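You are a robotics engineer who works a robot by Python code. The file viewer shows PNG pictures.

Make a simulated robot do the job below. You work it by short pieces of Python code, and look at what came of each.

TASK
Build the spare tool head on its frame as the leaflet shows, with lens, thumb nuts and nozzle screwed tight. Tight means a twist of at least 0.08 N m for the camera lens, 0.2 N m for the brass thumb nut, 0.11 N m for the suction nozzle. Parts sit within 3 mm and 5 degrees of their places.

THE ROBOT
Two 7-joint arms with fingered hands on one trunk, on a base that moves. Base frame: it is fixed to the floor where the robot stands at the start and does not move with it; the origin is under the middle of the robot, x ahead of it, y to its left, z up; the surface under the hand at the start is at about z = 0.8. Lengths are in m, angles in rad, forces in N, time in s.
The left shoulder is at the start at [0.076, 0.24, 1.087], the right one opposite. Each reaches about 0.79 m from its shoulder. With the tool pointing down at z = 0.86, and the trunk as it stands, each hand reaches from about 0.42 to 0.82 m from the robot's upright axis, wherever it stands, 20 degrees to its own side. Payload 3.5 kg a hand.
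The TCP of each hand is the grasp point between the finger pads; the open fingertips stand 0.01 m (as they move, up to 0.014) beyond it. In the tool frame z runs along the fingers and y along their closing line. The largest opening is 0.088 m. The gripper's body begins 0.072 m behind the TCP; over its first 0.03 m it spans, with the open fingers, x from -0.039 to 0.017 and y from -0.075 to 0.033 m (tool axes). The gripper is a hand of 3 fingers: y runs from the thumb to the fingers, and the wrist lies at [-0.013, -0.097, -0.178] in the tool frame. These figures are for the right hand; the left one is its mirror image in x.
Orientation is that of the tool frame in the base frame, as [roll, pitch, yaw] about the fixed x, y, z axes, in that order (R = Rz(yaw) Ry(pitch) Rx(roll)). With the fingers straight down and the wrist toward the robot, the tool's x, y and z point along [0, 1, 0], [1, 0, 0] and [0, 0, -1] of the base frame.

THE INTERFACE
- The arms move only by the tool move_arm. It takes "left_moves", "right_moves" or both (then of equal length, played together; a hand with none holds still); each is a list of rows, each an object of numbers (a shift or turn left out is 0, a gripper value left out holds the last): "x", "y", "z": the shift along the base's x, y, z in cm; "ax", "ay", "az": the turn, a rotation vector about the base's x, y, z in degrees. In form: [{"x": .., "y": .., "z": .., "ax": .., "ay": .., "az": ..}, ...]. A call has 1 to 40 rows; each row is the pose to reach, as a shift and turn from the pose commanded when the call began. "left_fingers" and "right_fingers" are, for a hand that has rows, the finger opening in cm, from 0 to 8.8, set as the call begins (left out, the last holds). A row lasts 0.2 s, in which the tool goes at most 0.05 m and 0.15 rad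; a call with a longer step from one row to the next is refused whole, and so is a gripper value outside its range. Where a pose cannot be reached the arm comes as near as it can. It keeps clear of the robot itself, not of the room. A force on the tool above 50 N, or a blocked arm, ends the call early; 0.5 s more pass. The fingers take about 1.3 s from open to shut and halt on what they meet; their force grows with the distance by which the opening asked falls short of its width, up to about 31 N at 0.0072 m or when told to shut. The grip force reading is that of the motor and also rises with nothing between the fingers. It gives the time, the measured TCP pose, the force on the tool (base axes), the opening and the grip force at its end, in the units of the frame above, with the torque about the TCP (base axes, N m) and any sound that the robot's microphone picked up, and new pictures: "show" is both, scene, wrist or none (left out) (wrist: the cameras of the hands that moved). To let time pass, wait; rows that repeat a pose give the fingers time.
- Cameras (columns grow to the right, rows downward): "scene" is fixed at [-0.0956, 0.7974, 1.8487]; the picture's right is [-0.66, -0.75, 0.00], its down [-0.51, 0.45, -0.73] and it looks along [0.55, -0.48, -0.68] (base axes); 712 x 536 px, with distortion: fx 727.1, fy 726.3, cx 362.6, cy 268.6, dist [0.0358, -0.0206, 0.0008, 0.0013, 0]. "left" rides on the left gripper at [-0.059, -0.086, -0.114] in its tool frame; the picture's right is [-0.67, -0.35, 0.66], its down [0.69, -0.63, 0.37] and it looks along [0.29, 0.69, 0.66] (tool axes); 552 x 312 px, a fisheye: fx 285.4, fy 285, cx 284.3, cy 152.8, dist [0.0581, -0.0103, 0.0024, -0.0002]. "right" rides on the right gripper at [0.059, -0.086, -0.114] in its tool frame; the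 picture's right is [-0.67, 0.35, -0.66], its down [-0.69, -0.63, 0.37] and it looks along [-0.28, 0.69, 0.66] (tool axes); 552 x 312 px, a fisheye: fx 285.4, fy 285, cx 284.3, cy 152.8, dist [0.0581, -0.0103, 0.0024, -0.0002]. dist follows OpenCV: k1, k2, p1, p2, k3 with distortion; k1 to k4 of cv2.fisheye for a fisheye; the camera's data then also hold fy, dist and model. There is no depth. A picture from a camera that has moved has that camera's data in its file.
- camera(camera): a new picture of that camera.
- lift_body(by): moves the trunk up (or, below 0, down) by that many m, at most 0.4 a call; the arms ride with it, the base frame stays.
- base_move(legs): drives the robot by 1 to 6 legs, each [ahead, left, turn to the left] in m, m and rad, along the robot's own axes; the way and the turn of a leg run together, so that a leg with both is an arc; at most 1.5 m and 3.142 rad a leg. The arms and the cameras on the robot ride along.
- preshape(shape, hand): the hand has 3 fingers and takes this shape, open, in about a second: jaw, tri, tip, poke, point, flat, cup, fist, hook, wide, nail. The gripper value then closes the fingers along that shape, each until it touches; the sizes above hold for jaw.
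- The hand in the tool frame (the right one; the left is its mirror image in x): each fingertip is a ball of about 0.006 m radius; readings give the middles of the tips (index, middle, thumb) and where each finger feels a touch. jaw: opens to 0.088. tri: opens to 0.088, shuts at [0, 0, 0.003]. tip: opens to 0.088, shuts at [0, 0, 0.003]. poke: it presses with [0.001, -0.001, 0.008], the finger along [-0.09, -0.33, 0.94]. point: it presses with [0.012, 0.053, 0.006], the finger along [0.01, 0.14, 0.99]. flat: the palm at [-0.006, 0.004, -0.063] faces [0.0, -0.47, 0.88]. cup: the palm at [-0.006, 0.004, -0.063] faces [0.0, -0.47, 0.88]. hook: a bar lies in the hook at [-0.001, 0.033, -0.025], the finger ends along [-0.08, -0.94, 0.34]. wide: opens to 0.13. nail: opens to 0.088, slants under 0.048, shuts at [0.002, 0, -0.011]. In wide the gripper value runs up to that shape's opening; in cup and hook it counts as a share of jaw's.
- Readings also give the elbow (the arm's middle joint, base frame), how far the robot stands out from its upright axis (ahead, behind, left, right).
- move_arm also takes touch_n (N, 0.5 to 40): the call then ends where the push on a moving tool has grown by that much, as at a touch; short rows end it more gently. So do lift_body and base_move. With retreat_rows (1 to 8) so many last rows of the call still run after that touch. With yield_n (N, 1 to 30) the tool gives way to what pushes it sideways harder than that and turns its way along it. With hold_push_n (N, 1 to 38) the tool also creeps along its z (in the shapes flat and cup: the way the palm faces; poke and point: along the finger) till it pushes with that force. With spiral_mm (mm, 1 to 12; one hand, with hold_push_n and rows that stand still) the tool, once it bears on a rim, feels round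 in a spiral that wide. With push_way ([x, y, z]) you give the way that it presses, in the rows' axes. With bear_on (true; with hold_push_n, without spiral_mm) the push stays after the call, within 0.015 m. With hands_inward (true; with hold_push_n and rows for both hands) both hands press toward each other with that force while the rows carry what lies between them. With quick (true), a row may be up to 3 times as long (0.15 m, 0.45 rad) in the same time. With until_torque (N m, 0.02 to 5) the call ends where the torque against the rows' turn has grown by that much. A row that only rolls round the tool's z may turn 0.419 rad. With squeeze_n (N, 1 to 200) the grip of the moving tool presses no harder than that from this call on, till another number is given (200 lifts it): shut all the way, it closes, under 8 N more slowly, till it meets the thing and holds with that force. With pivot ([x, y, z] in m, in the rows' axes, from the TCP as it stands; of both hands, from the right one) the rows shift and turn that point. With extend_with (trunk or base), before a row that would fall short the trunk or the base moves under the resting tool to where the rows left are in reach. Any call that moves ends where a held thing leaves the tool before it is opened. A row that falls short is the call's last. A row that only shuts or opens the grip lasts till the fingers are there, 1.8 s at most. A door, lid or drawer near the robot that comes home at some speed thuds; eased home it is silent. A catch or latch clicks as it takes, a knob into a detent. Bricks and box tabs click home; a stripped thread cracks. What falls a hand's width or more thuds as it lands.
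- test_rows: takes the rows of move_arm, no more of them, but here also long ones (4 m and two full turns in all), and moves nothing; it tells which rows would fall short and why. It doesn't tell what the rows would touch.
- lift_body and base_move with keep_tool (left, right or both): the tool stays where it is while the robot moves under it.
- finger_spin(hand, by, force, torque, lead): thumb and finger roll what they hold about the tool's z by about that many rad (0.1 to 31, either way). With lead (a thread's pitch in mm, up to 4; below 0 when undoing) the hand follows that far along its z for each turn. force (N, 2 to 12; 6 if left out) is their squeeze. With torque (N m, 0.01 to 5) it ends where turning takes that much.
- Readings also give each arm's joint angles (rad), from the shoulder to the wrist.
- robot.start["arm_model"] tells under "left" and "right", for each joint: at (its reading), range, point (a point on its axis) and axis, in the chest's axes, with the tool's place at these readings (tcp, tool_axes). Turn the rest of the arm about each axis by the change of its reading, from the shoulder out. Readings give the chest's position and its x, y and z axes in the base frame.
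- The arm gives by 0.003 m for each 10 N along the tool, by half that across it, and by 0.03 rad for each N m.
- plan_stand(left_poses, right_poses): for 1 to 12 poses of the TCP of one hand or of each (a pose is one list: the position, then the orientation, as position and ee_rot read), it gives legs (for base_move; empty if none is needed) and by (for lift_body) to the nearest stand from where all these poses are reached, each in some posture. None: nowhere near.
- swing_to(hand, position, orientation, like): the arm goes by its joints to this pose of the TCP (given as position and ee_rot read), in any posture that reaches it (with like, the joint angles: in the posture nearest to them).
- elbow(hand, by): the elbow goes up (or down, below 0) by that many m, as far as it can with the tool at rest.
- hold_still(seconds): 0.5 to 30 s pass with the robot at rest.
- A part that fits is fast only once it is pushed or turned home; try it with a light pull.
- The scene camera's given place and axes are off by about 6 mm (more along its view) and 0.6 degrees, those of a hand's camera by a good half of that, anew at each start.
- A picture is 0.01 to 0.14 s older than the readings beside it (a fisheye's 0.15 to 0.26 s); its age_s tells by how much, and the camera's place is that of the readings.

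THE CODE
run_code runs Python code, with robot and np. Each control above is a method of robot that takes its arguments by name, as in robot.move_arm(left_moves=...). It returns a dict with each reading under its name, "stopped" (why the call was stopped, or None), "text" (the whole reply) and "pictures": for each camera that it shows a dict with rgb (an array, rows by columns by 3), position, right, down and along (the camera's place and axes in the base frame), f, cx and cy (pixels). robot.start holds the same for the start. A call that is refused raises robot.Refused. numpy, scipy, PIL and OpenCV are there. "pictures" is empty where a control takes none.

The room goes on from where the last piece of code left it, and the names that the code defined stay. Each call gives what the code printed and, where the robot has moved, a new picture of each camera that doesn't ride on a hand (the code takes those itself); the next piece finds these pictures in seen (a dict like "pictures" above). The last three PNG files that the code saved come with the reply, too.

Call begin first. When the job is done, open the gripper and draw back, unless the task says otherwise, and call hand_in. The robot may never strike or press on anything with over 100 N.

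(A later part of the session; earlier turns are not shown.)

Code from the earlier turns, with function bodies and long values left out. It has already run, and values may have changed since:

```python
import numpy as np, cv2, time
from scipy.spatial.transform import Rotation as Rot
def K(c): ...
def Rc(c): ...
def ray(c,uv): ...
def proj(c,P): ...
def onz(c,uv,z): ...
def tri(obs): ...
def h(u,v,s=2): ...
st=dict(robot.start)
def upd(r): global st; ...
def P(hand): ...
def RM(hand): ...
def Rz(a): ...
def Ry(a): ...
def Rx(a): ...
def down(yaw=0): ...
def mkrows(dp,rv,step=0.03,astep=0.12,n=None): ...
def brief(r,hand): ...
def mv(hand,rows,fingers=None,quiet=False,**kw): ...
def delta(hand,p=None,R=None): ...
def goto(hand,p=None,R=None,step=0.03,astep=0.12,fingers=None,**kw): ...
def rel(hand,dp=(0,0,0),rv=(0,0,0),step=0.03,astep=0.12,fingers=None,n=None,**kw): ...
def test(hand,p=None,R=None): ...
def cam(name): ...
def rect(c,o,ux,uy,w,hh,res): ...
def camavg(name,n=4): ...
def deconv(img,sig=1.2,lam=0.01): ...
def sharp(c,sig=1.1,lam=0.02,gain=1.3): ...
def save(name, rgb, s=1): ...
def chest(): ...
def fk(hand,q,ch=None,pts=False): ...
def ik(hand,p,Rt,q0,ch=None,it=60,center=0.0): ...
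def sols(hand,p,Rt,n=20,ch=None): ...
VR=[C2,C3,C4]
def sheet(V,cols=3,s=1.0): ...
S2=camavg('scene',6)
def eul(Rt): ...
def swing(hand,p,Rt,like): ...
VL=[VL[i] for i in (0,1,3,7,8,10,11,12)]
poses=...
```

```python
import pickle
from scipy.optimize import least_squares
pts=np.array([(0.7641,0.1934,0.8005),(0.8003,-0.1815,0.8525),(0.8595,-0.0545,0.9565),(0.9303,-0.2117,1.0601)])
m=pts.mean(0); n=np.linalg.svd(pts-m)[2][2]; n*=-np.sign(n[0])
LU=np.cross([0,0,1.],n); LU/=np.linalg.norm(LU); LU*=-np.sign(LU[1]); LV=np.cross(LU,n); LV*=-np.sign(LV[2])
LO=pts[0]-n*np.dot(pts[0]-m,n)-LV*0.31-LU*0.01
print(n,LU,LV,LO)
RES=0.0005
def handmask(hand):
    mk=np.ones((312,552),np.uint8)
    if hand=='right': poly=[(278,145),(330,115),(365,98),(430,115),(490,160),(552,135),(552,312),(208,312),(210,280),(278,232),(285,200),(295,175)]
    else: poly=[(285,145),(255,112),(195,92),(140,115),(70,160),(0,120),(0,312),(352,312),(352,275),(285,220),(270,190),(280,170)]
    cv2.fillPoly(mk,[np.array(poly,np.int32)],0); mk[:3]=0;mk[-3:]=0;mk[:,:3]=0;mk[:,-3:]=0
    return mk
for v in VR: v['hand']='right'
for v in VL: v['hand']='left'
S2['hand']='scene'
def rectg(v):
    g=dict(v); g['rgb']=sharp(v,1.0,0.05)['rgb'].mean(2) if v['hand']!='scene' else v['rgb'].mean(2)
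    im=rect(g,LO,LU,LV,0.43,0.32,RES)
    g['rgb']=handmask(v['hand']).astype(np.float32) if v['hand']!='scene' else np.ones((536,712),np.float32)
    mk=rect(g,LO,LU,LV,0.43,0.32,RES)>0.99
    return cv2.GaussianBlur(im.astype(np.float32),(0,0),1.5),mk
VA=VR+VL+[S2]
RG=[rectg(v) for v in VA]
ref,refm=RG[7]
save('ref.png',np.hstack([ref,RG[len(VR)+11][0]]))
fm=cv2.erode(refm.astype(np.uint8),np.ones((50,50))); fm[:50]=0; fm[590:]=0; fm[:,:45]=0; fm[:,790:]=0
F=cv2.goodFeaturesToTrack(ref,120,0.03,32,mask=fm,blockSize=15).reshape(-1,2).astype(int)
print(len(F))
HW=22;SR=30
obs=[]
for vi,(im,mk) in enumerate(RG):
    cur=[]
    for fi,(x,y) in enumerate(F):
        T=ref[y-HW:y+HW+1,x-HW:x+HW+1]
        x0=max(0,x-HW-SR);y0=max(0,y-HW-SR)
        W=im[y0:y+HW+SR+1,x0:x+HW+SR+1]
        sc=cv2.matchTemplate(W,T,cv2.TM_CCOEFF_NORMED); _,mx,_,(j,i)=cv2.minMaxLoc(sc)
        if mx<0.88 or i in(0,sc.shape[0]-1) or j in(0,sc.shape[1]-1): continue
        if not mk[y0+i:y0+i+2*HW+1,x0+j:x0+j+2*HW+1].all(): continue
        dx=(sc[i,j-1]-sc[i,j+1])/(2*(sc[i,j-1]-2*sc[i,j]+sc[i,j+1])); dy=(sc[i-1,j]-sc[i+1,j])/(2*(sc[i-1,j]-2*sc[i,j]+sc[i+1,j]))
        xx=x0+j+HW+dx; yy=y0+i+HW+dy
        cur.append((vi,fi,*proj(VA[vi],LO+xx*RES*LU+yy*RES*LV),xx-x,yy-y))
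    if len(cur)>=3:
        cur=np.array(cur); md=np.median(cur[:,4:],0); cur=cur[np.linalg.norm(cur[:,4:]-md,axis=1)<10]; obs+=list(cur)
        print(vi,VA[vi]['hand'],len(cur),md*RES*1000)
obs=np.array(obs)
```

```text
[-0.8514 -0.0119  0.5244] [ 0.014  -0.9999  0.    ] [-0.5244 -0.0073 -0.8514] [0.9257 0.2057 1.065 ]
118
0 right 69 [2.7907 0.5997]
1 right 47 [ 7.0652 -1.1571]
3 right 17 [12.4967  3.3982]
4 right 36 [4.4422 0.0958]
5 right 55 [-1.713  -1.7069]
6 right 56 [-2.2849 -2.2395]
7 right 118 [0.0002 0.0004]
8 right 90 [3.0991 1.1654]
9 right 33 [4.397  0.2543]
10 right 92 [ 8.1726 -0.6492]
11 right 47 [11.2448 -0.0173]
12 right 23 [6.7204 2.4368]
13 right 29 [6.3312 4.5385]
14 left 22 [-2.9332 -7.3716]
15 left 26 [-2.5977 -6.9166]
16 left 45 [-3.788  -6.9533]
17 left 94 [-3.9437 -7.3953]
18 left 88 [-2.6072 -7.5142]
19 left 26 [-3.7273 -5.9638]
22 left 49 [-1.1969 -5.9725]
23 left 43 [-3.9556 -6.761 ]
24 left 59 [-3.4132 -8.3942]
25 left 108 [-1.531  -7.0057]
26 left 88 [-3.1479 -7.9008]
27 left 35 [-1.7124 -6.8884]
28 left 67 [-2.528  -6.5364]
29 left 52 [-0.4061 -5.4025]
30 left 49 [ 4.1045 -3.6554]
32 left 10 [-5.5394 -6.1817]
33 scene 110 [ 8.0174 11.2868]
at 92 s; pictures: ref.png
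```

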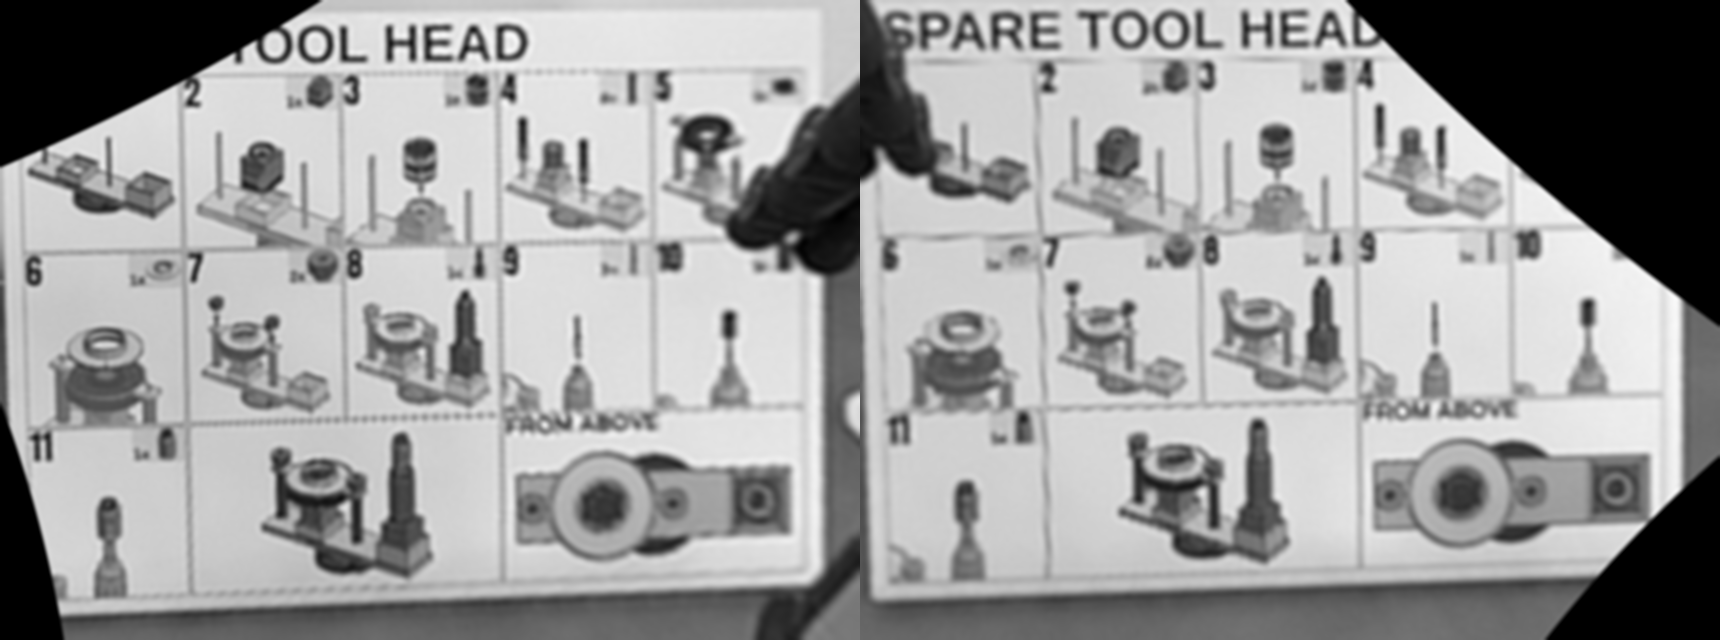

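```python
from scipy.sparse import lil_matrix
def orth(M):
    u,s,vt=np.linalg.svd(M); return u@vt
def corr(v,x,dx=None):
    # x: 6 = shift and turn in the camera's own axes; dx: pose noise about the tcp, base axes
    d=dict(v); Rcb=orth(Rc(v)).T
    p=np.array(v['position'])+Rcb@x[:3]; Rn=Rcb@Rot.from_rotvec(x[3:6]).as_matrix()
    if dx is not None:
        Q=Rot.from_rotvec(dx[3:]).as_matrix(); t=v['tcp'] if v.get('tcp') is not None else p
        p=t+Q@(p-t)+dx[:3]; Rn=Q@Rn
    d['position']=p; d['right'],d['down'],d['along']=Rn.T
    return d
HI={'right':0,'left':1,'scene':2}
nv=len(VA); nf=len(F); F0=F*RES
def unpack(x): return x[:18].reshape(3,6),x[18:21],x[21:21+2*nf].reshape(nf,2),x[21+2*nf:].reshape(nv,6)
def world(pl,f):
    return LO+f[:,:1]*LU+f[:,1:]*LV+(pl[0]+pl[1]*(f[:,:1]-.2)+pl[2]*(f[:,1:]-.15))*n
SP,SA=0.0005,0.002
def res(x,raw=False):
    he,pl,f,dx=unpack(x); W=world(pl,f+F0); out=[]
    for vi in np.unique(obs[:,0]).astype(int):
        o=obs[obs[:,0]==vi]; c=corr(VA[vi],he[HI[VA[vi]['hand']]],dx[vi])
        out.append((proj(c,W[o[:,1].astype(int)])-o[:,2:4]).ravel())
    out=np.concatenate(out)
    if raw: return out
    return np.r_[out/0.25,(he/np.array([.005]*3+[.01]*3)).ravel(),(dx/np.array([SP]*3+[SA]*3)).ravel(),f.ravel()/0.1]
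N=21+2*nf+6*nv; x0=np.zeros(N)
Sp=lil_matrix((len(res(x0)),N),dtype=int)
for k,o in enumerate(obs):
    vi,fi=int(o[0]),int(o[1]); hi=HI[VA[vi]['hand']]
    for cols in (range(6*hi,6*hi+6),range(18,21),range(21+2*fi,23+2*fi),range(21+2*nf+6*vi,27+2*nf+6*vi)):
        Sp[2*k:2*k+2,list(cols)]=1
b=2*len(obs)
for i in range(18): Sp[b+i,i]=1
for i in range(6*nv): Sp[b+18+i,21+2*nf+i]=1
for i in range(2*nf): Sp[b+18+6*nv+i,21+i]=1
from scipy.optimize._numdiff import approx_derivative, group_columns
gr=group_columns(Sp.tocsr())
x=x0.copy()
for it in range(7):
    rr=res(x); J=approx_derivative(res,x,method='2-point',abs_step=1e-6,sparsity=(Sp.tocsr(),gr)).toarray()
    w=np.ones(len(rr)); 
    if it>1: w[:b]=1/np.sqrt(1+(rr[:b]/2)**2)
    Hh=(J*w[:,None]).T@(J*w[:,None]); x=x-np.linalg.solve(Hh,J.T@(w*w*rr))
    print(it,np.sqrt(np.mean(res(x,True)**2)))
he,pl,f,dx=unpack(x); sd=np.sqrt(np.diag(np.linalg.inv(Hh)))
print(he*1000); print(sd[:18].reshape(3,6)*1000); print(pl); print(dx*1000)
```

```text
0 0.10193257576331993
1 0.0712130814588323
2 0.07147583824544929
3 0.07149505908366471
4 0.07149765003915026
5 0.07149824383367664
6 0.07149841736033176
[[ 2.0812 -1.7861 -1.4945  7.7135  0.7383  1.1095]
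 [ 3.7988 -0.7324 -4.4432 -6.278  -2.6434 -1.0436]
 [ 2.4725 -2.2915  3.9625  5.8984 -9.3237 -5.3606]]
[[0.5219 0.4421 0.4627 1.1322 1.1752 1.0535]
 [0.4723 0.54   0.4891 1.2452 1.087  1.0608]
 [2.3529 2.2897 1.7937 2.4431 2.4616 2.2794]]
[-0.005  -0.0413 -0.0276]
[[ 1.1941  0.6774  0.1131 -1.3521 -1.7525  1.7443]
 [ 1.0851 -0.5726 -0.4195  1.0683 -0.8596 -0.5964]
 [ 0.      0.      0.      0.      0.      0.    ]
 [ 0.0358 -0.0741 -0.0213 -0.3572 -0.087  -0.4769]
 [-0.4908 -0.099  -0.1514 -0.7459  1.9786  0.123 ]
 [ 0.1224  0.8772  0.5331  0.1043  0.3591 -1.6614]
 [ 0.0695  0.3125 -0.1493  0.0544  0.718  -1.4567]
 [-0.1467  0.0635 -0.1266 -1.4384 -0.3597  0.1138]
 [-0.078   0.1805  0.3213  1.6234 -1.1968  1.3541]
 [-0.267  -0.7892  0.6855 -1.6557 -1.2838 -0.663 ]
 [-0.7625  0.1394 -0.5817  1.3433  2.7563  1.2852]
 [-0.1877  0.3529 -0.2504  0.3543  0.7669  1.7941]
 [-0.057   0.1307 -0.1335  1.4889  0.7031 -0.1158]
 [ 0.1841 -0.2646  0.1832 -0.1686 -1.3905 -1.401 ]
 [-0.5116  0.1638  0.0588  0.6262  1.5597 -1.2653]
 [ 0.7441 -0.1979 -0.7941  0.8762  0.9073  1.0545]
 [ 0.0455 -0.6191 -0.1955 -1.3345  0.06   -0.6911]
 [ 0.2495 -0.3341 -0.1228 -0.7523  0.011  -2.3661]
 [-0.7122  0.1863  0.079  -0.0234  0.2515 -1.2349]
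 [-0.1613  0.4901  0.4089  0.7104 -0.9047  0.3804]
 [ 0.      0.      0.      0.      0.      0.    ]
 [ 0.      0.      0.      0.      0.      0.    ]
 [-0.2029  0.4527  0.3813  1.8488 -0.633   0.9559]
 [ 0.8211 -0.6645 -0.4224  0.3411 -1.1987  0.2189]
 [ 0.0099 -0.7993 -0.5628  1.4143  1.5198 -0.7053]
 [-0.2977  0.4549  0.1765 -1.8411 -1.3014  1.4191]
 [-0.6159  0.1879  0.2038 -0.9869  0.7045  0.6166]
 [-0.3464  0.227   0.655   0.3573 -0.4955 -0.0519]
 [ 0.4089 -0.1767  0.1257  0.4196  0.2046  0.3536]
 [-0.4129 -0.1913 -0.0008 -0.516   0.4861 -0.544 ]
 [ 0.4895  0.225   0.3027  0.1855 -2.1441  1.5866]
 [ 0.      0.      0.      0.      0.      0.    ]
 [-0.2323 -0.2854 -0.2951 -0.5352  1.4183 -0.7737]
 [ 0.0174 -0.0479 -0.0103 -0.0811 -0.2422  0.4189]]
at 92 s; pictures: none, as the robot has not moved
```

```python
HE={k:he[i].copy() for k,i in HI.items()}
VC=[corr(v,HE[v['hand']],dx[i]) for i,v in enumerate(VA)]
FW=world(pl,f+F0)
SC=VC[-1]
def look(hand,n=3):
    v=camavg(hand,n); v['hand']=hand
    if hand=='scene':
        d=dict(SC); d['rgb']=v['rgb']; return d
    return corr(v,HE[hand])
def virt(c,target,size=0.1,px=500,up=(0,0,1.),sig=1.1,lam=0.02,gain=1.3):
    # a pinhole view from the same place, aimed at target
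    p=np.array(c['position']); a=np.array(target)-p; D=np.linalg.norm(a); a/=D
    up=np.array(up,float)
    if abs(a@up)>0.97: up=np.array([1.,0,0])
    r=np.cross(a,up); r/=np.linalg.norm(r); d=np.cross(a,r); ff=px*D/size
    V=dict(position=p,right=r,down=d,along=a,f=ff,fy=ff,cx=(px-1)/2,cy=(px-1)/2,dist=np.zeros(5),model='radial')
    X,Y=np.meshgrid(np.arange(px)-V['cx'],np.arange(px)-V['cy'])
    W=p+a+X[...,None]/ff*r+Y[...,None]/ff*d
    uv=proj(c,W).astype(np.float32)
    src=sharp(c,sig if c.get('hand')!='scene' else 0.6,lam,gain)['rgb']
    V['rgb']=np.clip(cv2.remap(src,uv[...,0],uv[...,1],cv2.INTER_CUBIC),0,255)
    return V
def ortho(c,center,w,hh,res=0.0002,gain=1.3):
    # seen from above: up = +x, right = -y
    o=np.array(center,float)+np.array([hh/2,w/2,0])
    return np.clip(rect(sharp(c,gain=gain),o,(0,-1,0),(-1,0,0),w,hh,res),0,255)
def draw(V,lines,col=(255,0,0)):
    im=np.ascontiguousarray(np.clip(V['rgb'],0,255).astype(np.uint8))
    for l in lines:
        l=np.array(l,float).reshape(-1,3); uv=proj(V,l)
        if len(l)==1: cv2.drawMarker(im,tuple(int(round(t)) for t in uv[0]),col,cv2.MARKER_CROSS,9,1)
        else: cv2.polylines(im,[np.round(uv*16).astype(np.int32)],False,col,1,cv2.LINE_AA,4)
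    d=dict(V); d['rgb']=im; return d
def tile(ims,cols=3):
    ims=[np.asarray(i['rgb'] if isinstance(i,dict) else i,np.float32) for i in ims]
    while len(ims)%cols: ims.append(np.zeros_like(ims[0]))
    return np.vstack([np.hstack(ims[i:i+cols]) for i in range(0,len(ims),cols)])
def circ(c,r,n=48): 
    t=np.linspace(0,2*np.pi,n+1); return np.array(c)+r*np.c_[np.cos(t),np.sin(t),0*t]
def sq(c,a,b=None,yaw=0):
    b=a if b is None else b
    return np.array(c)+np.array([[a,b,0],[a,-b,0],[-a,-b,0],[-a,b,0],[a,b,0]])/2@Rz(yaw).T
W1=[virt(VC[i],(0.60,-0.07,0.86),0.27,800) for i in (13,11,4,32-1)]
save('f.png',tile(W1,2))
pickle.dump((HE,FW),open('cal.pkl','wb'))
```

```text
at 92 s; pictures: f.png
```

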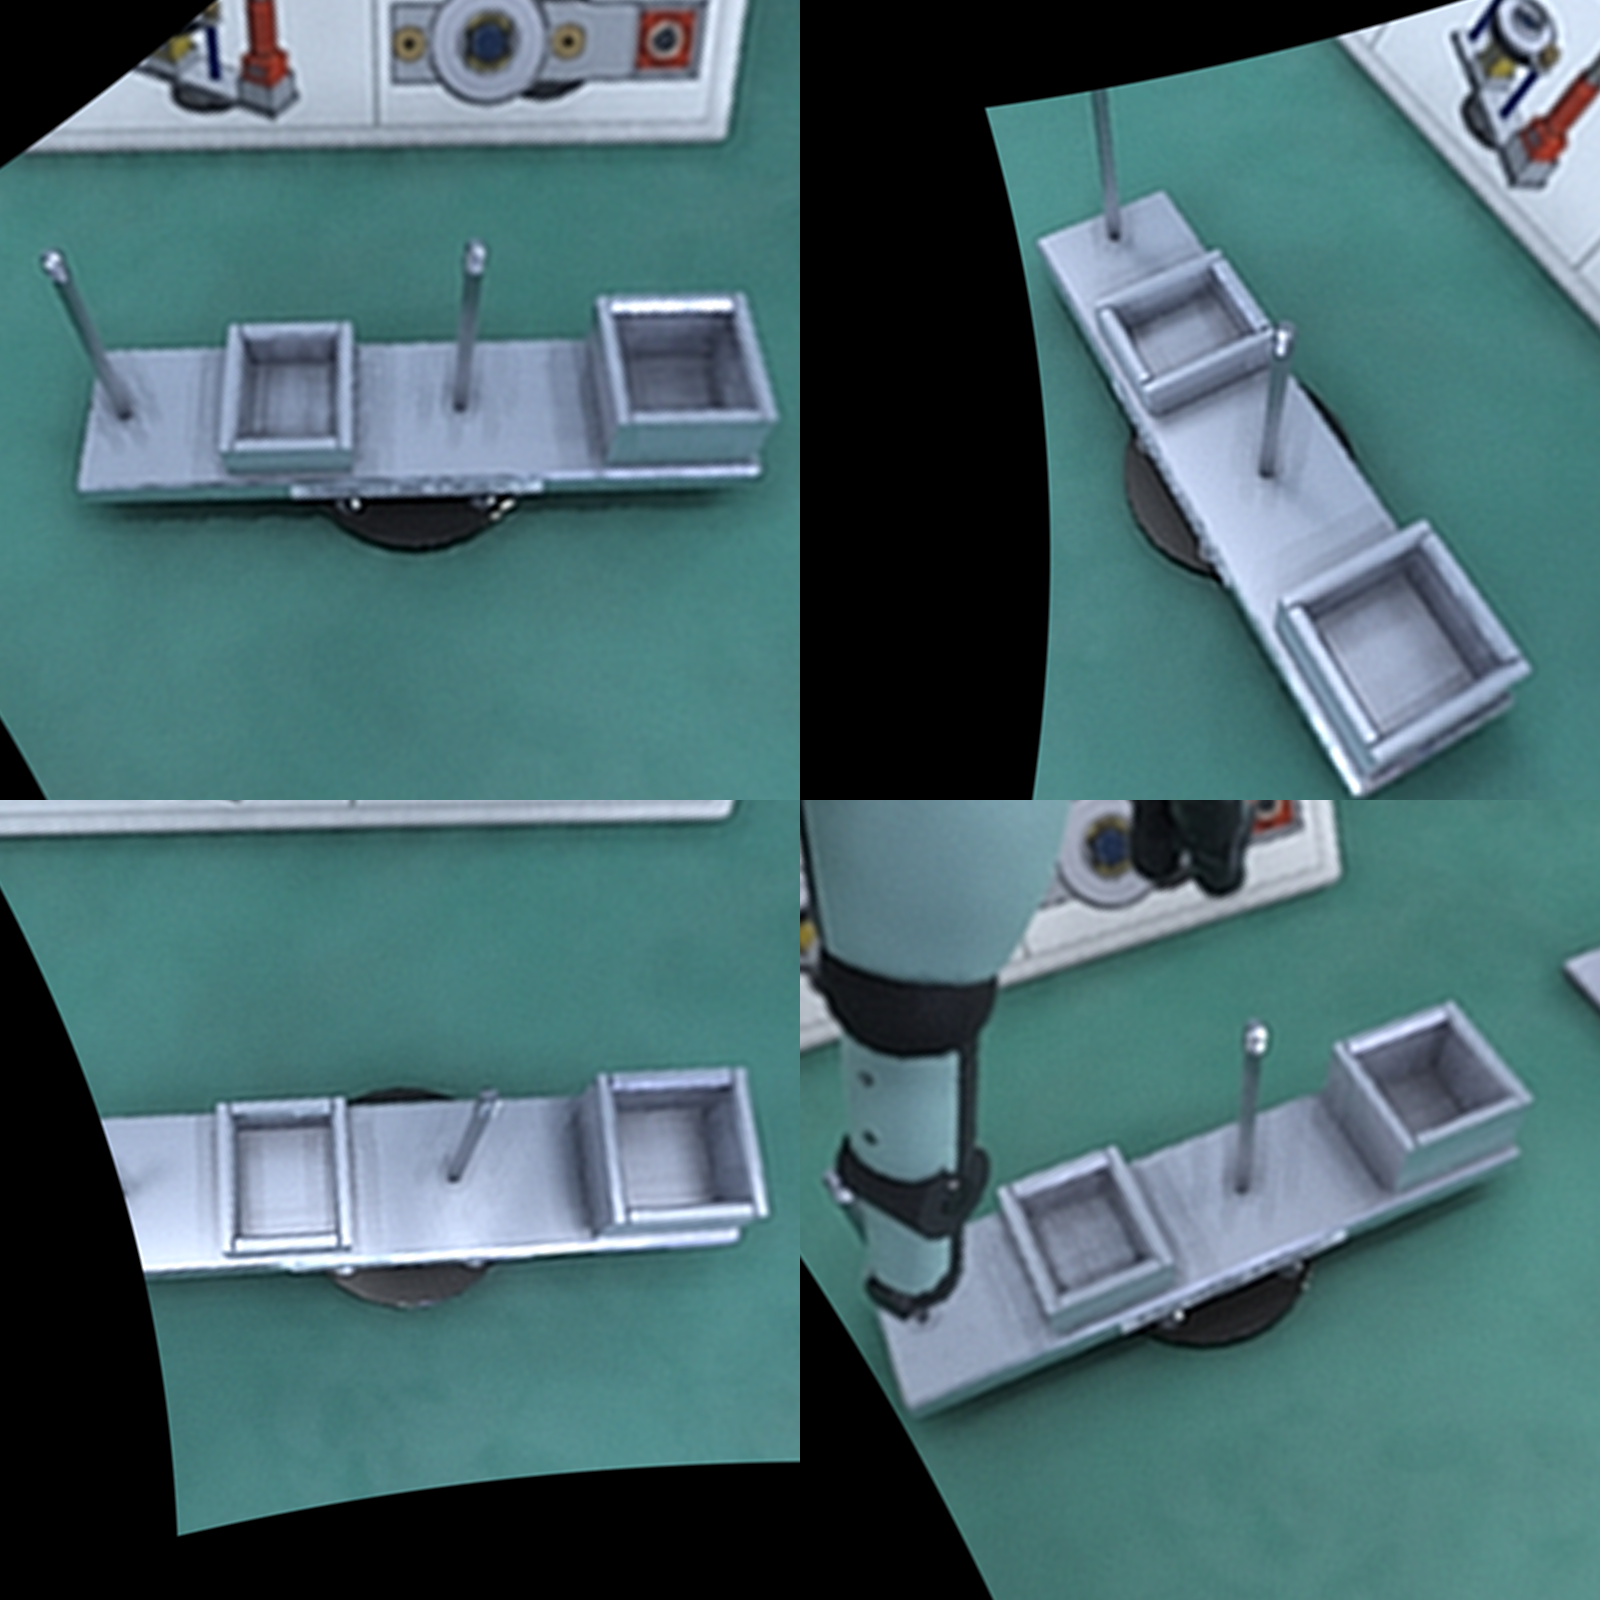

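```python
def T4(V,px,*uvs,cols=2):
    o=[]
    for uv in uvs:
        i=int(uv[0]//px)+cols*int(uv[1]//px); o.append((V[i],(uv[0]%px,uv[1]%px)))
    x,e=tri(o); return x,np.round(np.array(e)*1000,1)
for nme,uvs in dict(s1b=[(124,414),(1114,238),(922,1316)],s2b=[(461,407),(1267,473),(454,1178),(1242,1190)],
   s1t=[(52,262),(838,1186)],s2t=[(476,254),(1283,333),(490,1098),(1256,1033)],
   aBL=[(229,324),(1221,251),(217,1103),(998,1189)],aBR=[(353,322),(1275,333),(346,1098),(1117,1148)],aFL=[(220,451),(1097,312),(222,1255),(1049,1311)],aFR=[(352,449),(1146,397),(352,1249),(1176,1264)],
   bBL=[(596,296),(1426,521),(598,1074),(1335,1046)],bBR=[(745,293),(1533,669),(747,1069),(1452,1003)],bFL=[(612,423),(1278,604),(613,1224),(1412,1150)],bFR=[(778,418),(1371,769),(768,1217),(1533,1101)],
   pFL=[(79,489),(1038,241),(911,1410)],pFR=[(759,471),(1357,793),(739,1237),(1520,1152)]).items():
    print(nme,*T4(W1,800,*uvs))
```

```text
s1b [0.6071 0.0311 0.8314] [1.  0.4 0.6]
s2b [ 0.6154 -0.0923  0.8314] [0.2 0.9 0.7 0.8]
s1t [0.6016 0.0293 0.9234] [0.9 0.9]
s2t [ 0.6151 -0.0923  0.9187] [0.7 0.7 1.  1.4]
aBL [ 0.6374 -0.0062  0.8483] [0.8 0.7 0.8 1.3]
aBR [ 0.6383 -0.0515  0.8509] [0.3 0.7 0.6 1.6]
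aFL [ 0.5842 -0.0103  0.8466] [1.5 1.6 1.8 1.2]
aFR [ 0.5855 -0.055   0.8494] [0.8 0.8 1.1 0.9]
bBL [ 0.6452 -0.1401  0.8617] [1.2 0.5 0.6 1.8]
bBR [ 0.6483 -0.1928  0.8622] [0.4 0.9 0.2 1. ]
bFL [ 0.592  -0.1433  0.8611] [2.8 1.4 1.1 2.5]
bFR [ 0.5948 -0.196   0.8621] [1.5 1.5 0.4 0.3]
pFL [0.5767 0.0419 0.8307] [0.4 1.4 1.6]
pFR [ 0.5928 -0.1988  0.8317] [0.6 0.4 0.7 1.3]
at 92 s; pictures: none, as the robot has not moved
```

```python
def best(target,n=4,V=None):
    V=VC if V is None else V; out=[]
    for i,v in enumerate(V):
        if v['hand']=='scene': continue
        uv=proj(v,target); mk=cv2.erode(handmask(v['hand']),np.ones((15,15)))
        if 0<uv[0]<551 and 0<uv[1]<311 and mk[int(uv[1]),int(uv[0])]: out.append((np.linalg.norm(v['position']-target),i))
    return [i for d,i in sorted(out)[:n]]
tg=np.array([0.97,0.32,0.82]); ids=best(tg,5)+[len(VC)-1]; print(ids)
W2=[virt(VC[i],tg,0.14,500) for i in ids]
save('f.png',tile(W2,3))
def pose6(p,Rt): return [float(x) for x in p]+eul(Rt)
print(robot.plan_stand(left_poses=[pose6((0.98,0.32,0.82),down(10)),pose6((0.98,0.32,0.92),down(10))]))
```

```text
[20, 32, 0, 19, 17, 33]
{'stopped': None, 'text': 'legs: [[0.225, 0.15, 0.0], [0.0, 0.0, -0.524]]\nby: 0.0', 'legs': [[0.225, 0.15, 0.0], [0.0, 0.0, -0.524]], 'by': 0.0, 'pictures': {}}
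at 92 s; pictures: scene, f.png
```

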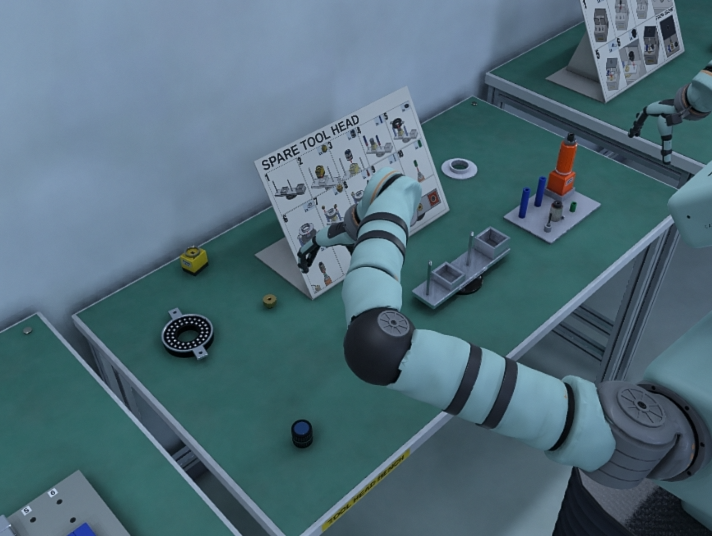

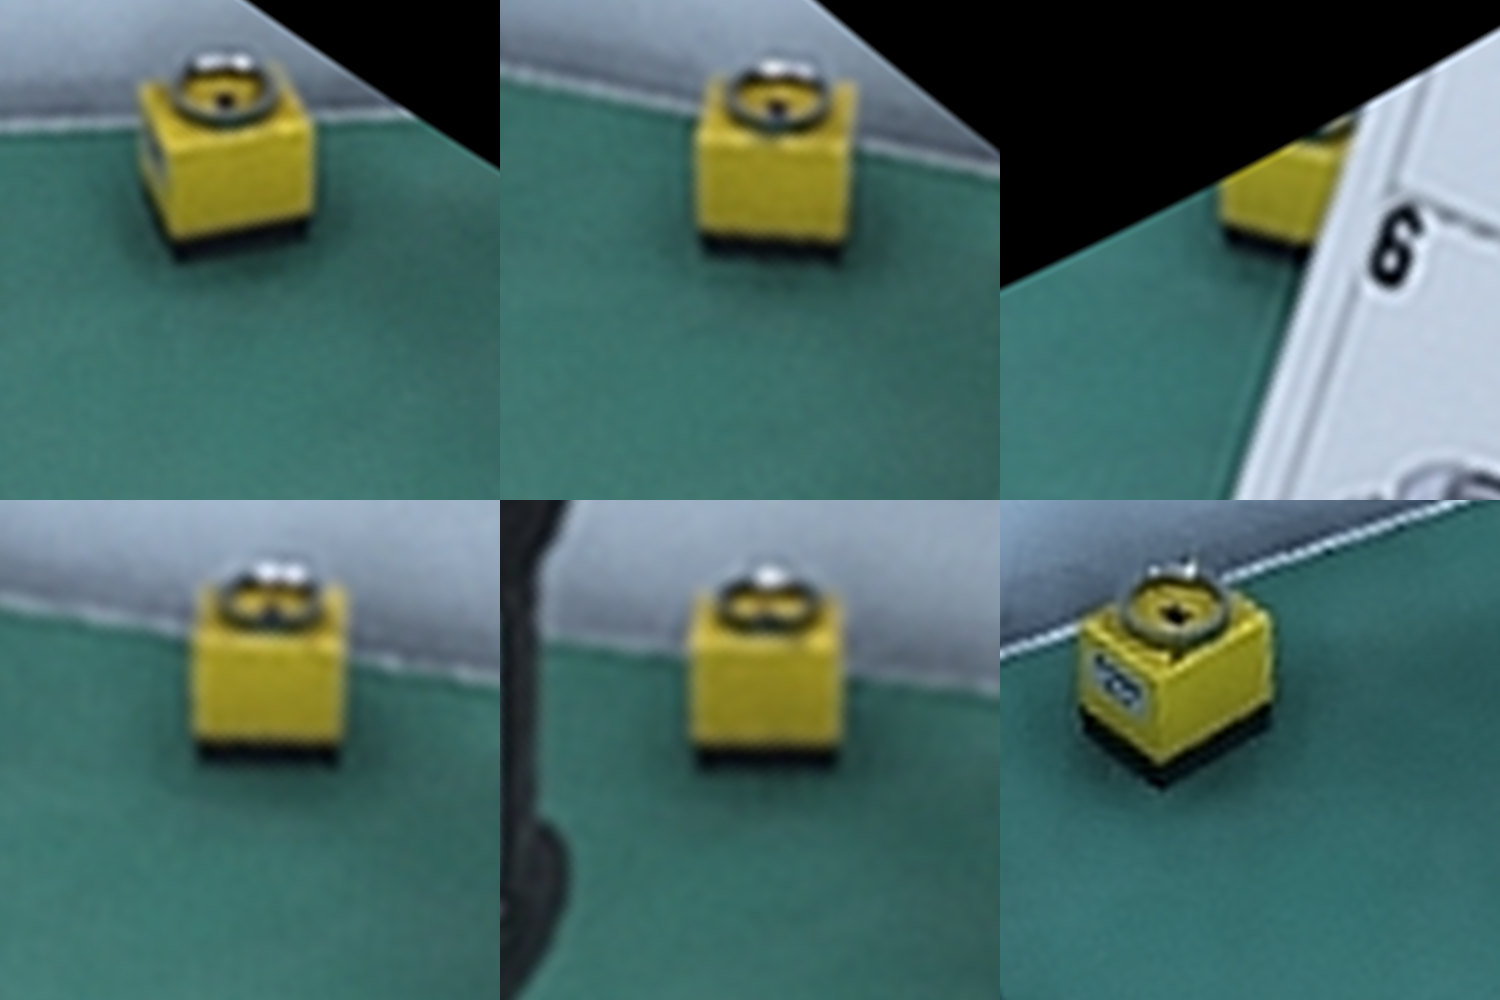

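```python
for nme,uvs in dict(sensor=[(225,101),(777,109),(271,614),(1177,613)],botFL=[(175,261),(701,257),(197,762),(1162,790)],botFR=[(308,238),(843,261),(340,763),(1273,726)],
    topFL=[(170,142),(696,135),(190,642),(1160,675)],topFR=[(314,126),(854,140),(346,643),(1276,613)]).items():
    print(nme,*T4(W2,500,*uvs,cols=3))
for nme,uv in dict(tBL=(145,632),tBR=(945,192),tFR=(1355,378),tFL=(603,1071),lf1=(510,511),lf2=(625,597),t2=(75,627)).items(): print(nme,onz(SC,h(*uv),0.797))
# leaflet mosaic
plR=lambda u,v: world(pl,np.array([[u,v]]))[0]
LO2=plR(0,0); LU2=plR(1,0)-LO2; LV2=plR(0,1)-LO2
def leafview(u0,v0,w,hh,res=0.0002,n=5):
    o=LO2+LU2*u0+LV2*v0; ctr=o+LU2*w/2+LV2*hh/2; acc=0; ws=0
    for i in best(ctr,n):
        v=VC[i]; g=dict(v); g['rgb']=handmask(v['hand']).astype(np.float32)
        mk=(rect(g,o,LU2,LV2,w,hh,res)>0.99)[...,None]
        im=rect(sharp(v,1.15,0.006),o,LU2,LV2,w,hh,res); acc=acc+im*mk; ws=ws+mk
    return acc/np.maximum(ws,1)
save('lf.png',np.hstack([leafview(0.085,0.03,0.165,0.095),leafview(0.085,0.205,0.165,0.095)]))
```

```text
sensor [1.0052 0.3269 0.8448] [1.2 0.5 1.  0.4]
botFL [0.9831 0.3415 0.8028] [1.7 0.8 0.2 0.7]
botFR [0.9953 0.302  0.8036] [0.9 0.6 0.6 1.3]
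topFL [0.9821 0.342  0.8455] [2.1 0.4 1.8 0.2]
topFR [0.9961 0.301  0.8445] [1.1 1.7 0.2 1.1]
tBL [1.0453 0.5841 0.797 ]
tBR [ 1.1275 -0.6549  0.797 ]
tFR [ 0.5008 -0.6995  0.797 ]
tFL [0.3806 0.515  0.797 ]
lf1 [0.9605 0.2068 0.797 ]
lf2 [0.7741 0.1924 0.797 ]
t2 [1.0971 0.6338 0.797 ]
at 92 s; pictures: lf.png
```

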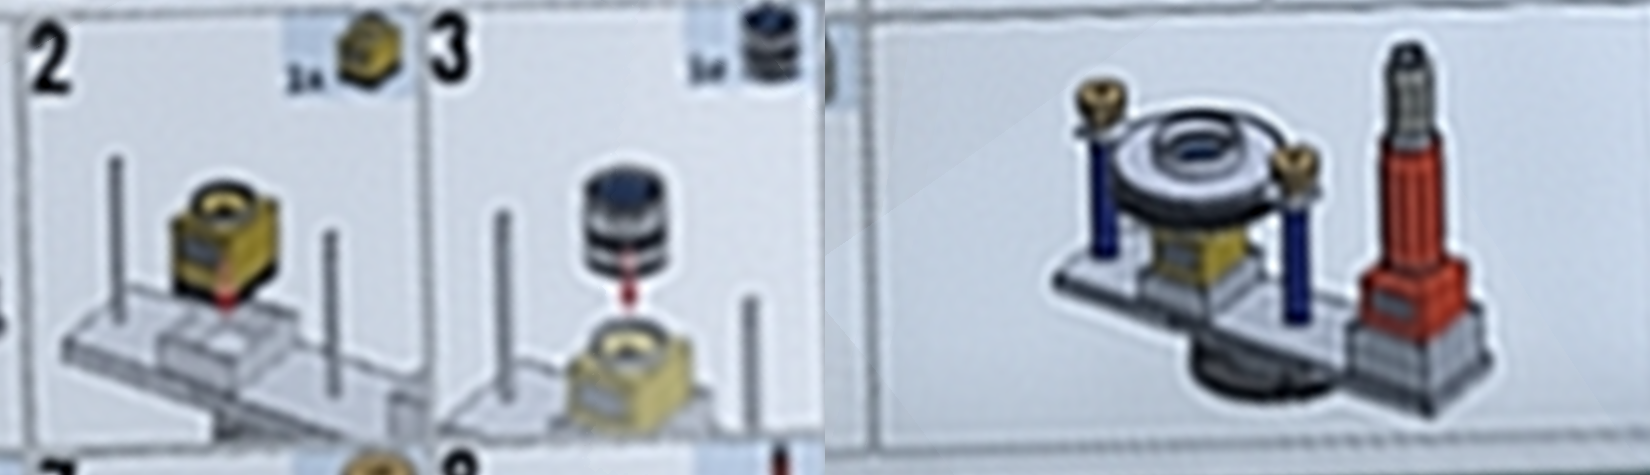

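```python
goto('left',(0.5,0.42,1.05),down(-60))
goto('left',(0.40,0.45,1.05),Rx(-15)@down(-100))
v=look('left'); B1=v
print(st['left_joint angles'])
save('l.png',sharp(v)['rgb'],2)
```

```text
[95.6] left p=[0.5032 0.4208 1.0492] yaw=-60.1 zax=[ 0.0043 -0.0075 -1.    ] F=[0.5, 0.7, 0.5] M=[0.01, 0.01, -0.02] w=0.0878 g=0.0 stop=None
   > left joints allow a turn about the tool's z of: [0.175, -2.443]
[96.8] left p=[0.4658 0.4296 1.049 ] yaw=-74.3 zax=[ 0.0261 -0.0928 -0.9953] F=[0.7, 0.5, 0.0] M=[-0.01, 0.04, 0.01] w=0.0879 g=0.1 stop=None
   > left hand out of reach, approached as far as the arm can: row 3 (row 3: joint 5 at its end (1 is at the shoulder); short by 0.008 m and 0.052 rad)
   > left joints allow a turn about the tool's z of: [0.0, -3.316]
[0.766, 1.428, 0.049, 1.391, 2.871, -2.232, -0.199]
at 97 s; pictures: scene, l.png
```

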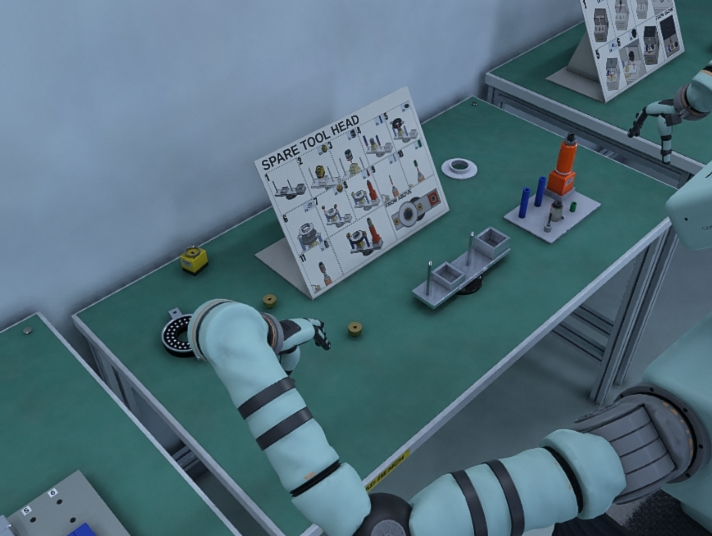

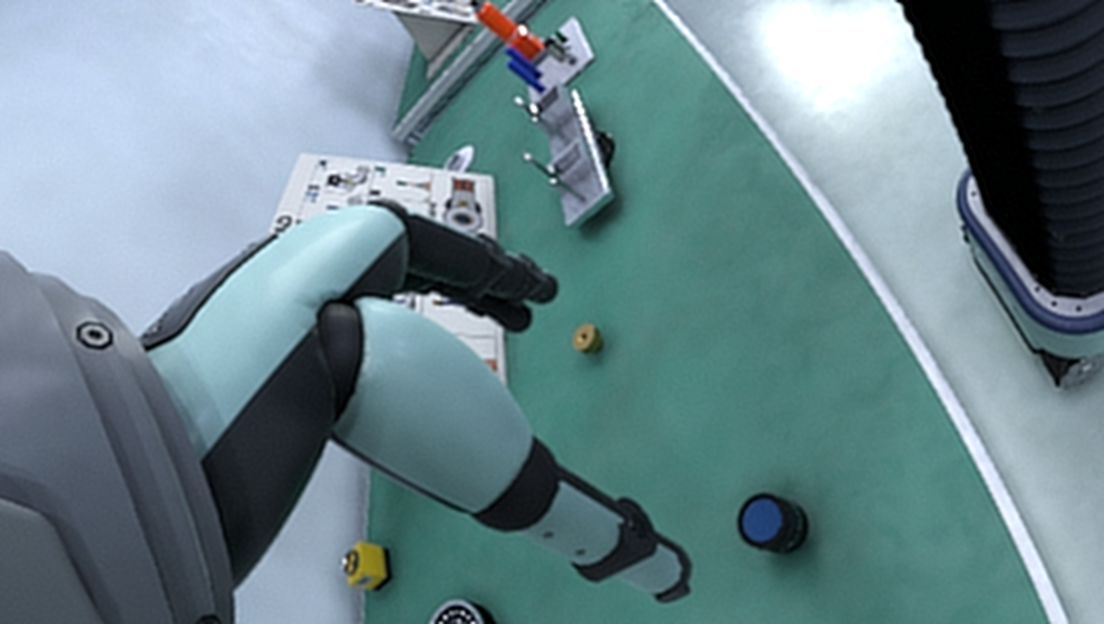

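```python
for uv in [(897,0),(935,100),(965,170),(957,205),(1060,388)]:
    d=ray(B1,h(*uv)); p=B1['position']
    print(uv,[ (p+d*(y-p[1])/d[1]).round(3) for y in (0.15,0,-0.1,-0.15)])
print([onz(B1,h(*uv),0.8) for uv in [(660,0),(850,240),(1045,620)]])
print(st['chest position'],st['trunk travel left (down, up)'])
cp,cR=chest()
def chat(bx,by,th,dz=0):
    Q=Rz(th); return (np.array([bx,by,dz])+Q@cp,Q@cR)
for b in [(0.2,0.1,0),(0.2,0.1,-20),(0.2,0.15,-20),(0.18,0.15,-20),(0.22,0.1,-10)]:
    for yaw in (18,-72):
        s=sols('left',[1.005,0.327,0.83],down(yaw),5,chat(*b))
        print(b,yaw,[(o[0].round(2),round(o[1],2)) for o in s[:1]])
```

```text
(897, 0) [array([0.261, 0.15 , 0.886]), array([0.214, 0.   , 0.775]), array([ 0.182, -0.1  ,  0.701]), array([ 0.166, -0.15 ,  0.664])]
(935, 100) [array([0.266, 0.15 , 0.779]), array([0.22 , 0.   , 0.624]), array([ 0.19, -0.1 ,  0.52]), array([ 0.175, -0.15 ,  0.468])]
(965, 170) [array([0.263, 0.15 , 0.676]), array([0.216, 0.   , 0.478]), array([ 0.184, -0.1  ,  0.346]), array([ 0.168, -0.15 ,  0.279])]
(957, 205) [array([0.283, 0.15 , 0.634]), array([0.244, 0.   , 0.419]), array([ 0.219, -0.1  ,  0.275]), array([ 0.206, -0.15 ,  0.203])]
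(1060, 388) [array([ 0.18 ,  0.15 , -0.121]), array([ 0.099,  0.   , -0.651]), array([ 0.044, -0.1  , -1.005]), array([ 0.017, -0.15 , -1.182])]
[array([ 0.4264, -0.3064,  0.8   ]), array([0.392 , 0.2407, 0.8   ]), array([0.3806, 0.5217, 0.8   ])]
[0.0348, 0.0006, 1.0924] [-0.175, 0.28]
(0.2, 0.1, 0) 18 []
(0.2, 0.1, 0) -72 []
(0.2, 0.1, -20) 18 [(array([ 1.24,  1.08, -1.01,  0.94,  1.28, -1.19,  1.27]), np.float64(0.91))]
(0.2, 0.1, -20) -72 []
(0.2, 0.15, -20) 18 [(array([ 1.24,  0.97, -0.91,  0.94,  1.19, -1.3 ,  1.35]), np.float64(0.9))]
(0.2, 0.15, -20) -72 []
(0.18, 0.15, -20) 18 [(array([ 1.26,  0.85, -0.75,  0.72,  1.08, -1.28,  1.19]), np.float64(0.69))]
(0.18, 0.15, -20) -72 []
(0.22, 0.1, -10) 18 [(array([ 1.44,  0.84, -1.24,  0.8 ,  1.34, -1.13,  1.25]), np.float64(0.76))]
(0.22, 0.1, -10) -72 []
at 97 s; pictures: none, as the robot has not moved
```

```python
goto('left',(0.50,0.38,1.14),down(-10))
print(st['left_joint angles'])
swing('left',[0.50,0.36,1.15],down(0),[1.86,1.67,-1.2,1.88,2.05,-1.58,1.16])
goto('right',(0.42,-0.36,1.2),down(-10))
swing('right',[0.45,-0.36,1.2],down(0),[1.86,1.67,-1.2,1.88,2.05,-1.58,1.16])
r=upd(robot.lift_body(by=-0.08)); print(r['text'])
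```

```text
[99.4] left p=[0.5014 0.3808 1.1395] yaw=-10.1 zax=[ 0.0009 -0.0042 -1.    ] F=[0.0, 0.3, 0.5] M=[0.01, 0.01, 0.0] w=0.0879 g=0.1 stop=None
   > left joints allow a turn about the tool's z of: [1.047, -1.396]
[1.161, 1.616, -0.279, 1.747, 2.215, -1.866, 0.93]
[101.0] left p=[0.4987 0.3599 1.1504] yaw=0.1 zax=[ 0.0006  0.001  -1.    ] F=[0.7, 0.2, 0.9] M=[0.01, 0.01, 0.01] w=0.0879 g=0.1 stop=None
[1.871, 1.744, -1.103, 1.84, 2.178, -1.702, 1.107] [0.1746, 0.508, 1.2116]
[102.6] right p=[ 0.4207 -0.3598  1.1999] yaw=-10.4 zax=[ 0.0024 -0.0015 -1.    ] F=[-0.7, -0.8, 0.2] M=[0.02, 0.0, -0.04] w=0.0877 g=0.0 stop=None
   > right joints allow a turn about the tool's z of: [1.571, 0.0]
[107.9] right p=[ 0.4495 -0.3611  1.2008] yaw=0.2 zax=[ 0.0046  0.     -1.    ] F=[-0.1, -0.8, -0.7] M=[-0.01, -0.03, -0.03] w=0.0877 g=0.0 stop=None
[2.162, 1.819, -1.229, 1.871, 2.363, -1.89, 1.189] [0.1449, -0.511, 1.2244]
t: 109.5
left_position: [0.4971, 0.3596, 1.0719]
left_ee_rot: [-3.141, 0.006, 1.569]
left_ft_force: [-0.5, 0.9, 0.0]
left_moment: [-0.01, -0.03, 0.02]
left_gripper_width: 0.0879
left_grasp_force: 0.1
left_shape: jaw
left_fingertips: [[-0.0055, 0.0498, 0.0009], [0.0085, 0.0497, 0.0032], [0.0009, -0.05, 0.0014]]
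left_joint angles: [1.637, 1.831, -0.604, 1.902, 2.304, -1.878, 1.21]
left_elbow: [0.1963, 0.513, 1.1041]
right_position: [0.4468, -0.3607, 1.1236]
right_ee_rot: [3.139, 0.006, 1.575]
right_ft_force: [-1.1, -0.7, -0.7]
right_moment: [0.0, 0.0, 0.02]
right_gripper_width: 0.0877
right_grasp_force: 0.0
right_shape: jaw
right_fingertips: [[0.0056, 0.0495, 0.0026], [-0.0086, 0.0498, 0.0035], [0.0001, -0.0512, 0.001]]
right_joint angles: [1.834, 1.873, -0.607, 1.901, 2.532, -2.131, 1.346]
right_elbow: [0.1816, -0.5134, 1.1137]
trunk travel left (down, up): [-0.095, 0.359]
robot x, y, heading: [0.0013, -0.0001, -0.005]
stands out: [0.561, 0.242, 0.582, 0.581]
chest position: [0.0732, -0.0006, 1.0041]
chest axes: [[0.9429, 0.0, -0.333], [0.0, 1.0, 0.0], [0.333, 0.0, 0.9429]]
at 109 s; pictures: scene
```

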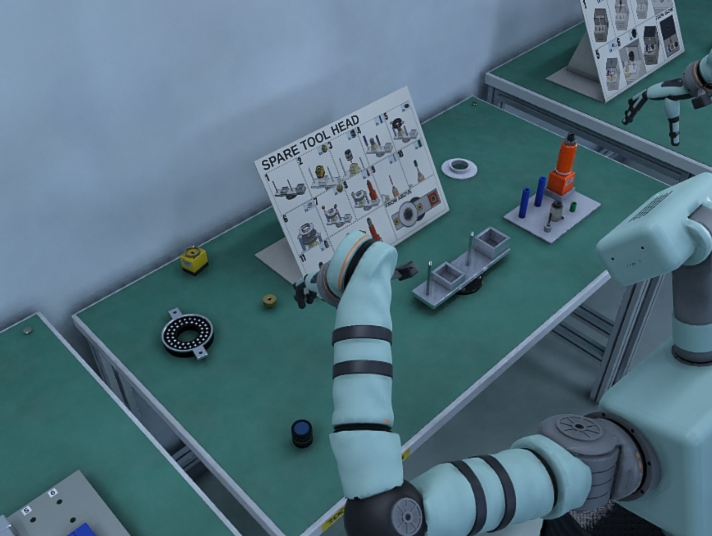

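```python
cp,cR=chest()
def iks(hand,p,Rt,ch=None,q0=(1.5,0.9,-1.1,1.4,1.5,-1.4,1.0)):
    q,e,m=ik(hand,np.array(p,float),Rt,q0,ch,center=0.3); return q.round(2),round(e,4),round(m,2),fk(hand,q,ch,True)[2][3].round(2)
for b in [(0.15,0.1,0),(0.15,0.1,-15),(0.13,0.15,-20),(0.15,0.15,-25)]:
    for yaw in (18,-72):
        print(b,yaw,iks('left',[1.005,0.327,0.83],down(yaw),chat(*b)))
    print('  tilt',iks('left',[1.005,0.327,0.83],Rz(18)@Ry(-30)@down(-90),chat(*b)))
goto('left',(0.50,0.42,1.05),Rx(-10)@down(-60))
v=look('left'); B2=v
save('l.png',sharp(v)['rgb'],2)
```

```text
(0.15, 0.1, 0) 18 (array([ 1.79,  0.56, -1.14,  0.46,  1.36, -1.22,  1.03]), np.float64(0.0339), np.float64(0.42), array([0.59, 0.36, 1.  ]))
(0.15, 0.1, 0) -72 (array([ 1.82,  0.52, -0.49,  0.08,  1.86, -1.72, -0.87]), np.float64(0.1196), np.float64(0.04), array([0.59, 0.35, 1.02]))
  tilt (array([ 1.8 ,  0.48, -0.5 ,  0.05,  1.73, -1.17, -1.39]), np.float64(0.0378), np.float64(0.02), array([0.59, 0.34, 1.01]))
(0.15, 0.1, -15) 18 (array([ 1.58,  0.96, -0.88,  0.71,  1.31, -1.36,  1.08]), np.float64(0.0), np.float64(0.67), array([0.63, 0.37, 0.99]))
(0.15, 0.1, -15) -72 (array([ 1.57,  0.89, -0.21,  0.36,  1.84, -1.91, -0.72]), np.float64(0.0739), np.float64(0.32), array([0.63, 0.36, 0.99]))
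  tilt (array([ 1.36,  0.92, -0.23,  0.67,  1.64, -1.34, -1.05]), np.float64(0.0), np.float64(0.64), array([0.62, 0.39, 0.95]))
(0.13, 0.15, -20) 18 (array([ 1.58,  0.97, -0.89,  0.65,  1.3 , -1.37,  1.12]), np.float64(0.0), np.float64(0.62), array([0.63, 0.38, 0.99]))
(0.13, 0.15, -20) -72 (array([ 1.55,  0.92, -0.22,  0.35,  1.83, -1.87, -0.69]), np.float64(0.0734), np.float64(0.32), array([0.63, 0.38, 0.99]))
  tilt (array([ 1.34,  0.96, -0.26,  0.69,  1.63, -1.29, -0.99]), np.float64(0.0), np.float64(0.65), array([0.62, 0.41, 0.95]))
(0.15, 0.15, -25) 18 (array([ 1.43,  1.26, -0.92,  1.02,  1.41, -1.42,  1.32]), np.float64(0.0), np.float64(0.98), array([0.65, 0.42, 0.99]))
(0.15, 0.15, -25) -72 (array([ 1.65,  1.  , -0.09,  0.05,  1.67, -1.83, -0.89]), np.float64(0.0423), np.float64(0.02), array([0.67, 0.35, 1.03]))
  tilt (array([ 1.07,  1.19, -0.25,  1.  ,  1.76, -1.24, -0.84]), np.float64(0.0), np.float64(0.97), array([0.62, 0.45, 0.94]))
[112.2] left p=[0.5042 0.4189 1.05  ] yaw=-56.7 zax=[ 0.0102 -0.1645 -0.9863] F=[0.1, 0.6, -0.4] M=[0.04, 0.0, 0.0] w=0.0879 g=0.1 stop=None
   > left joints allow a turn about the tool's z of: [0.0, -2.793]
at 112 s; pictures: scene, l.png
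```

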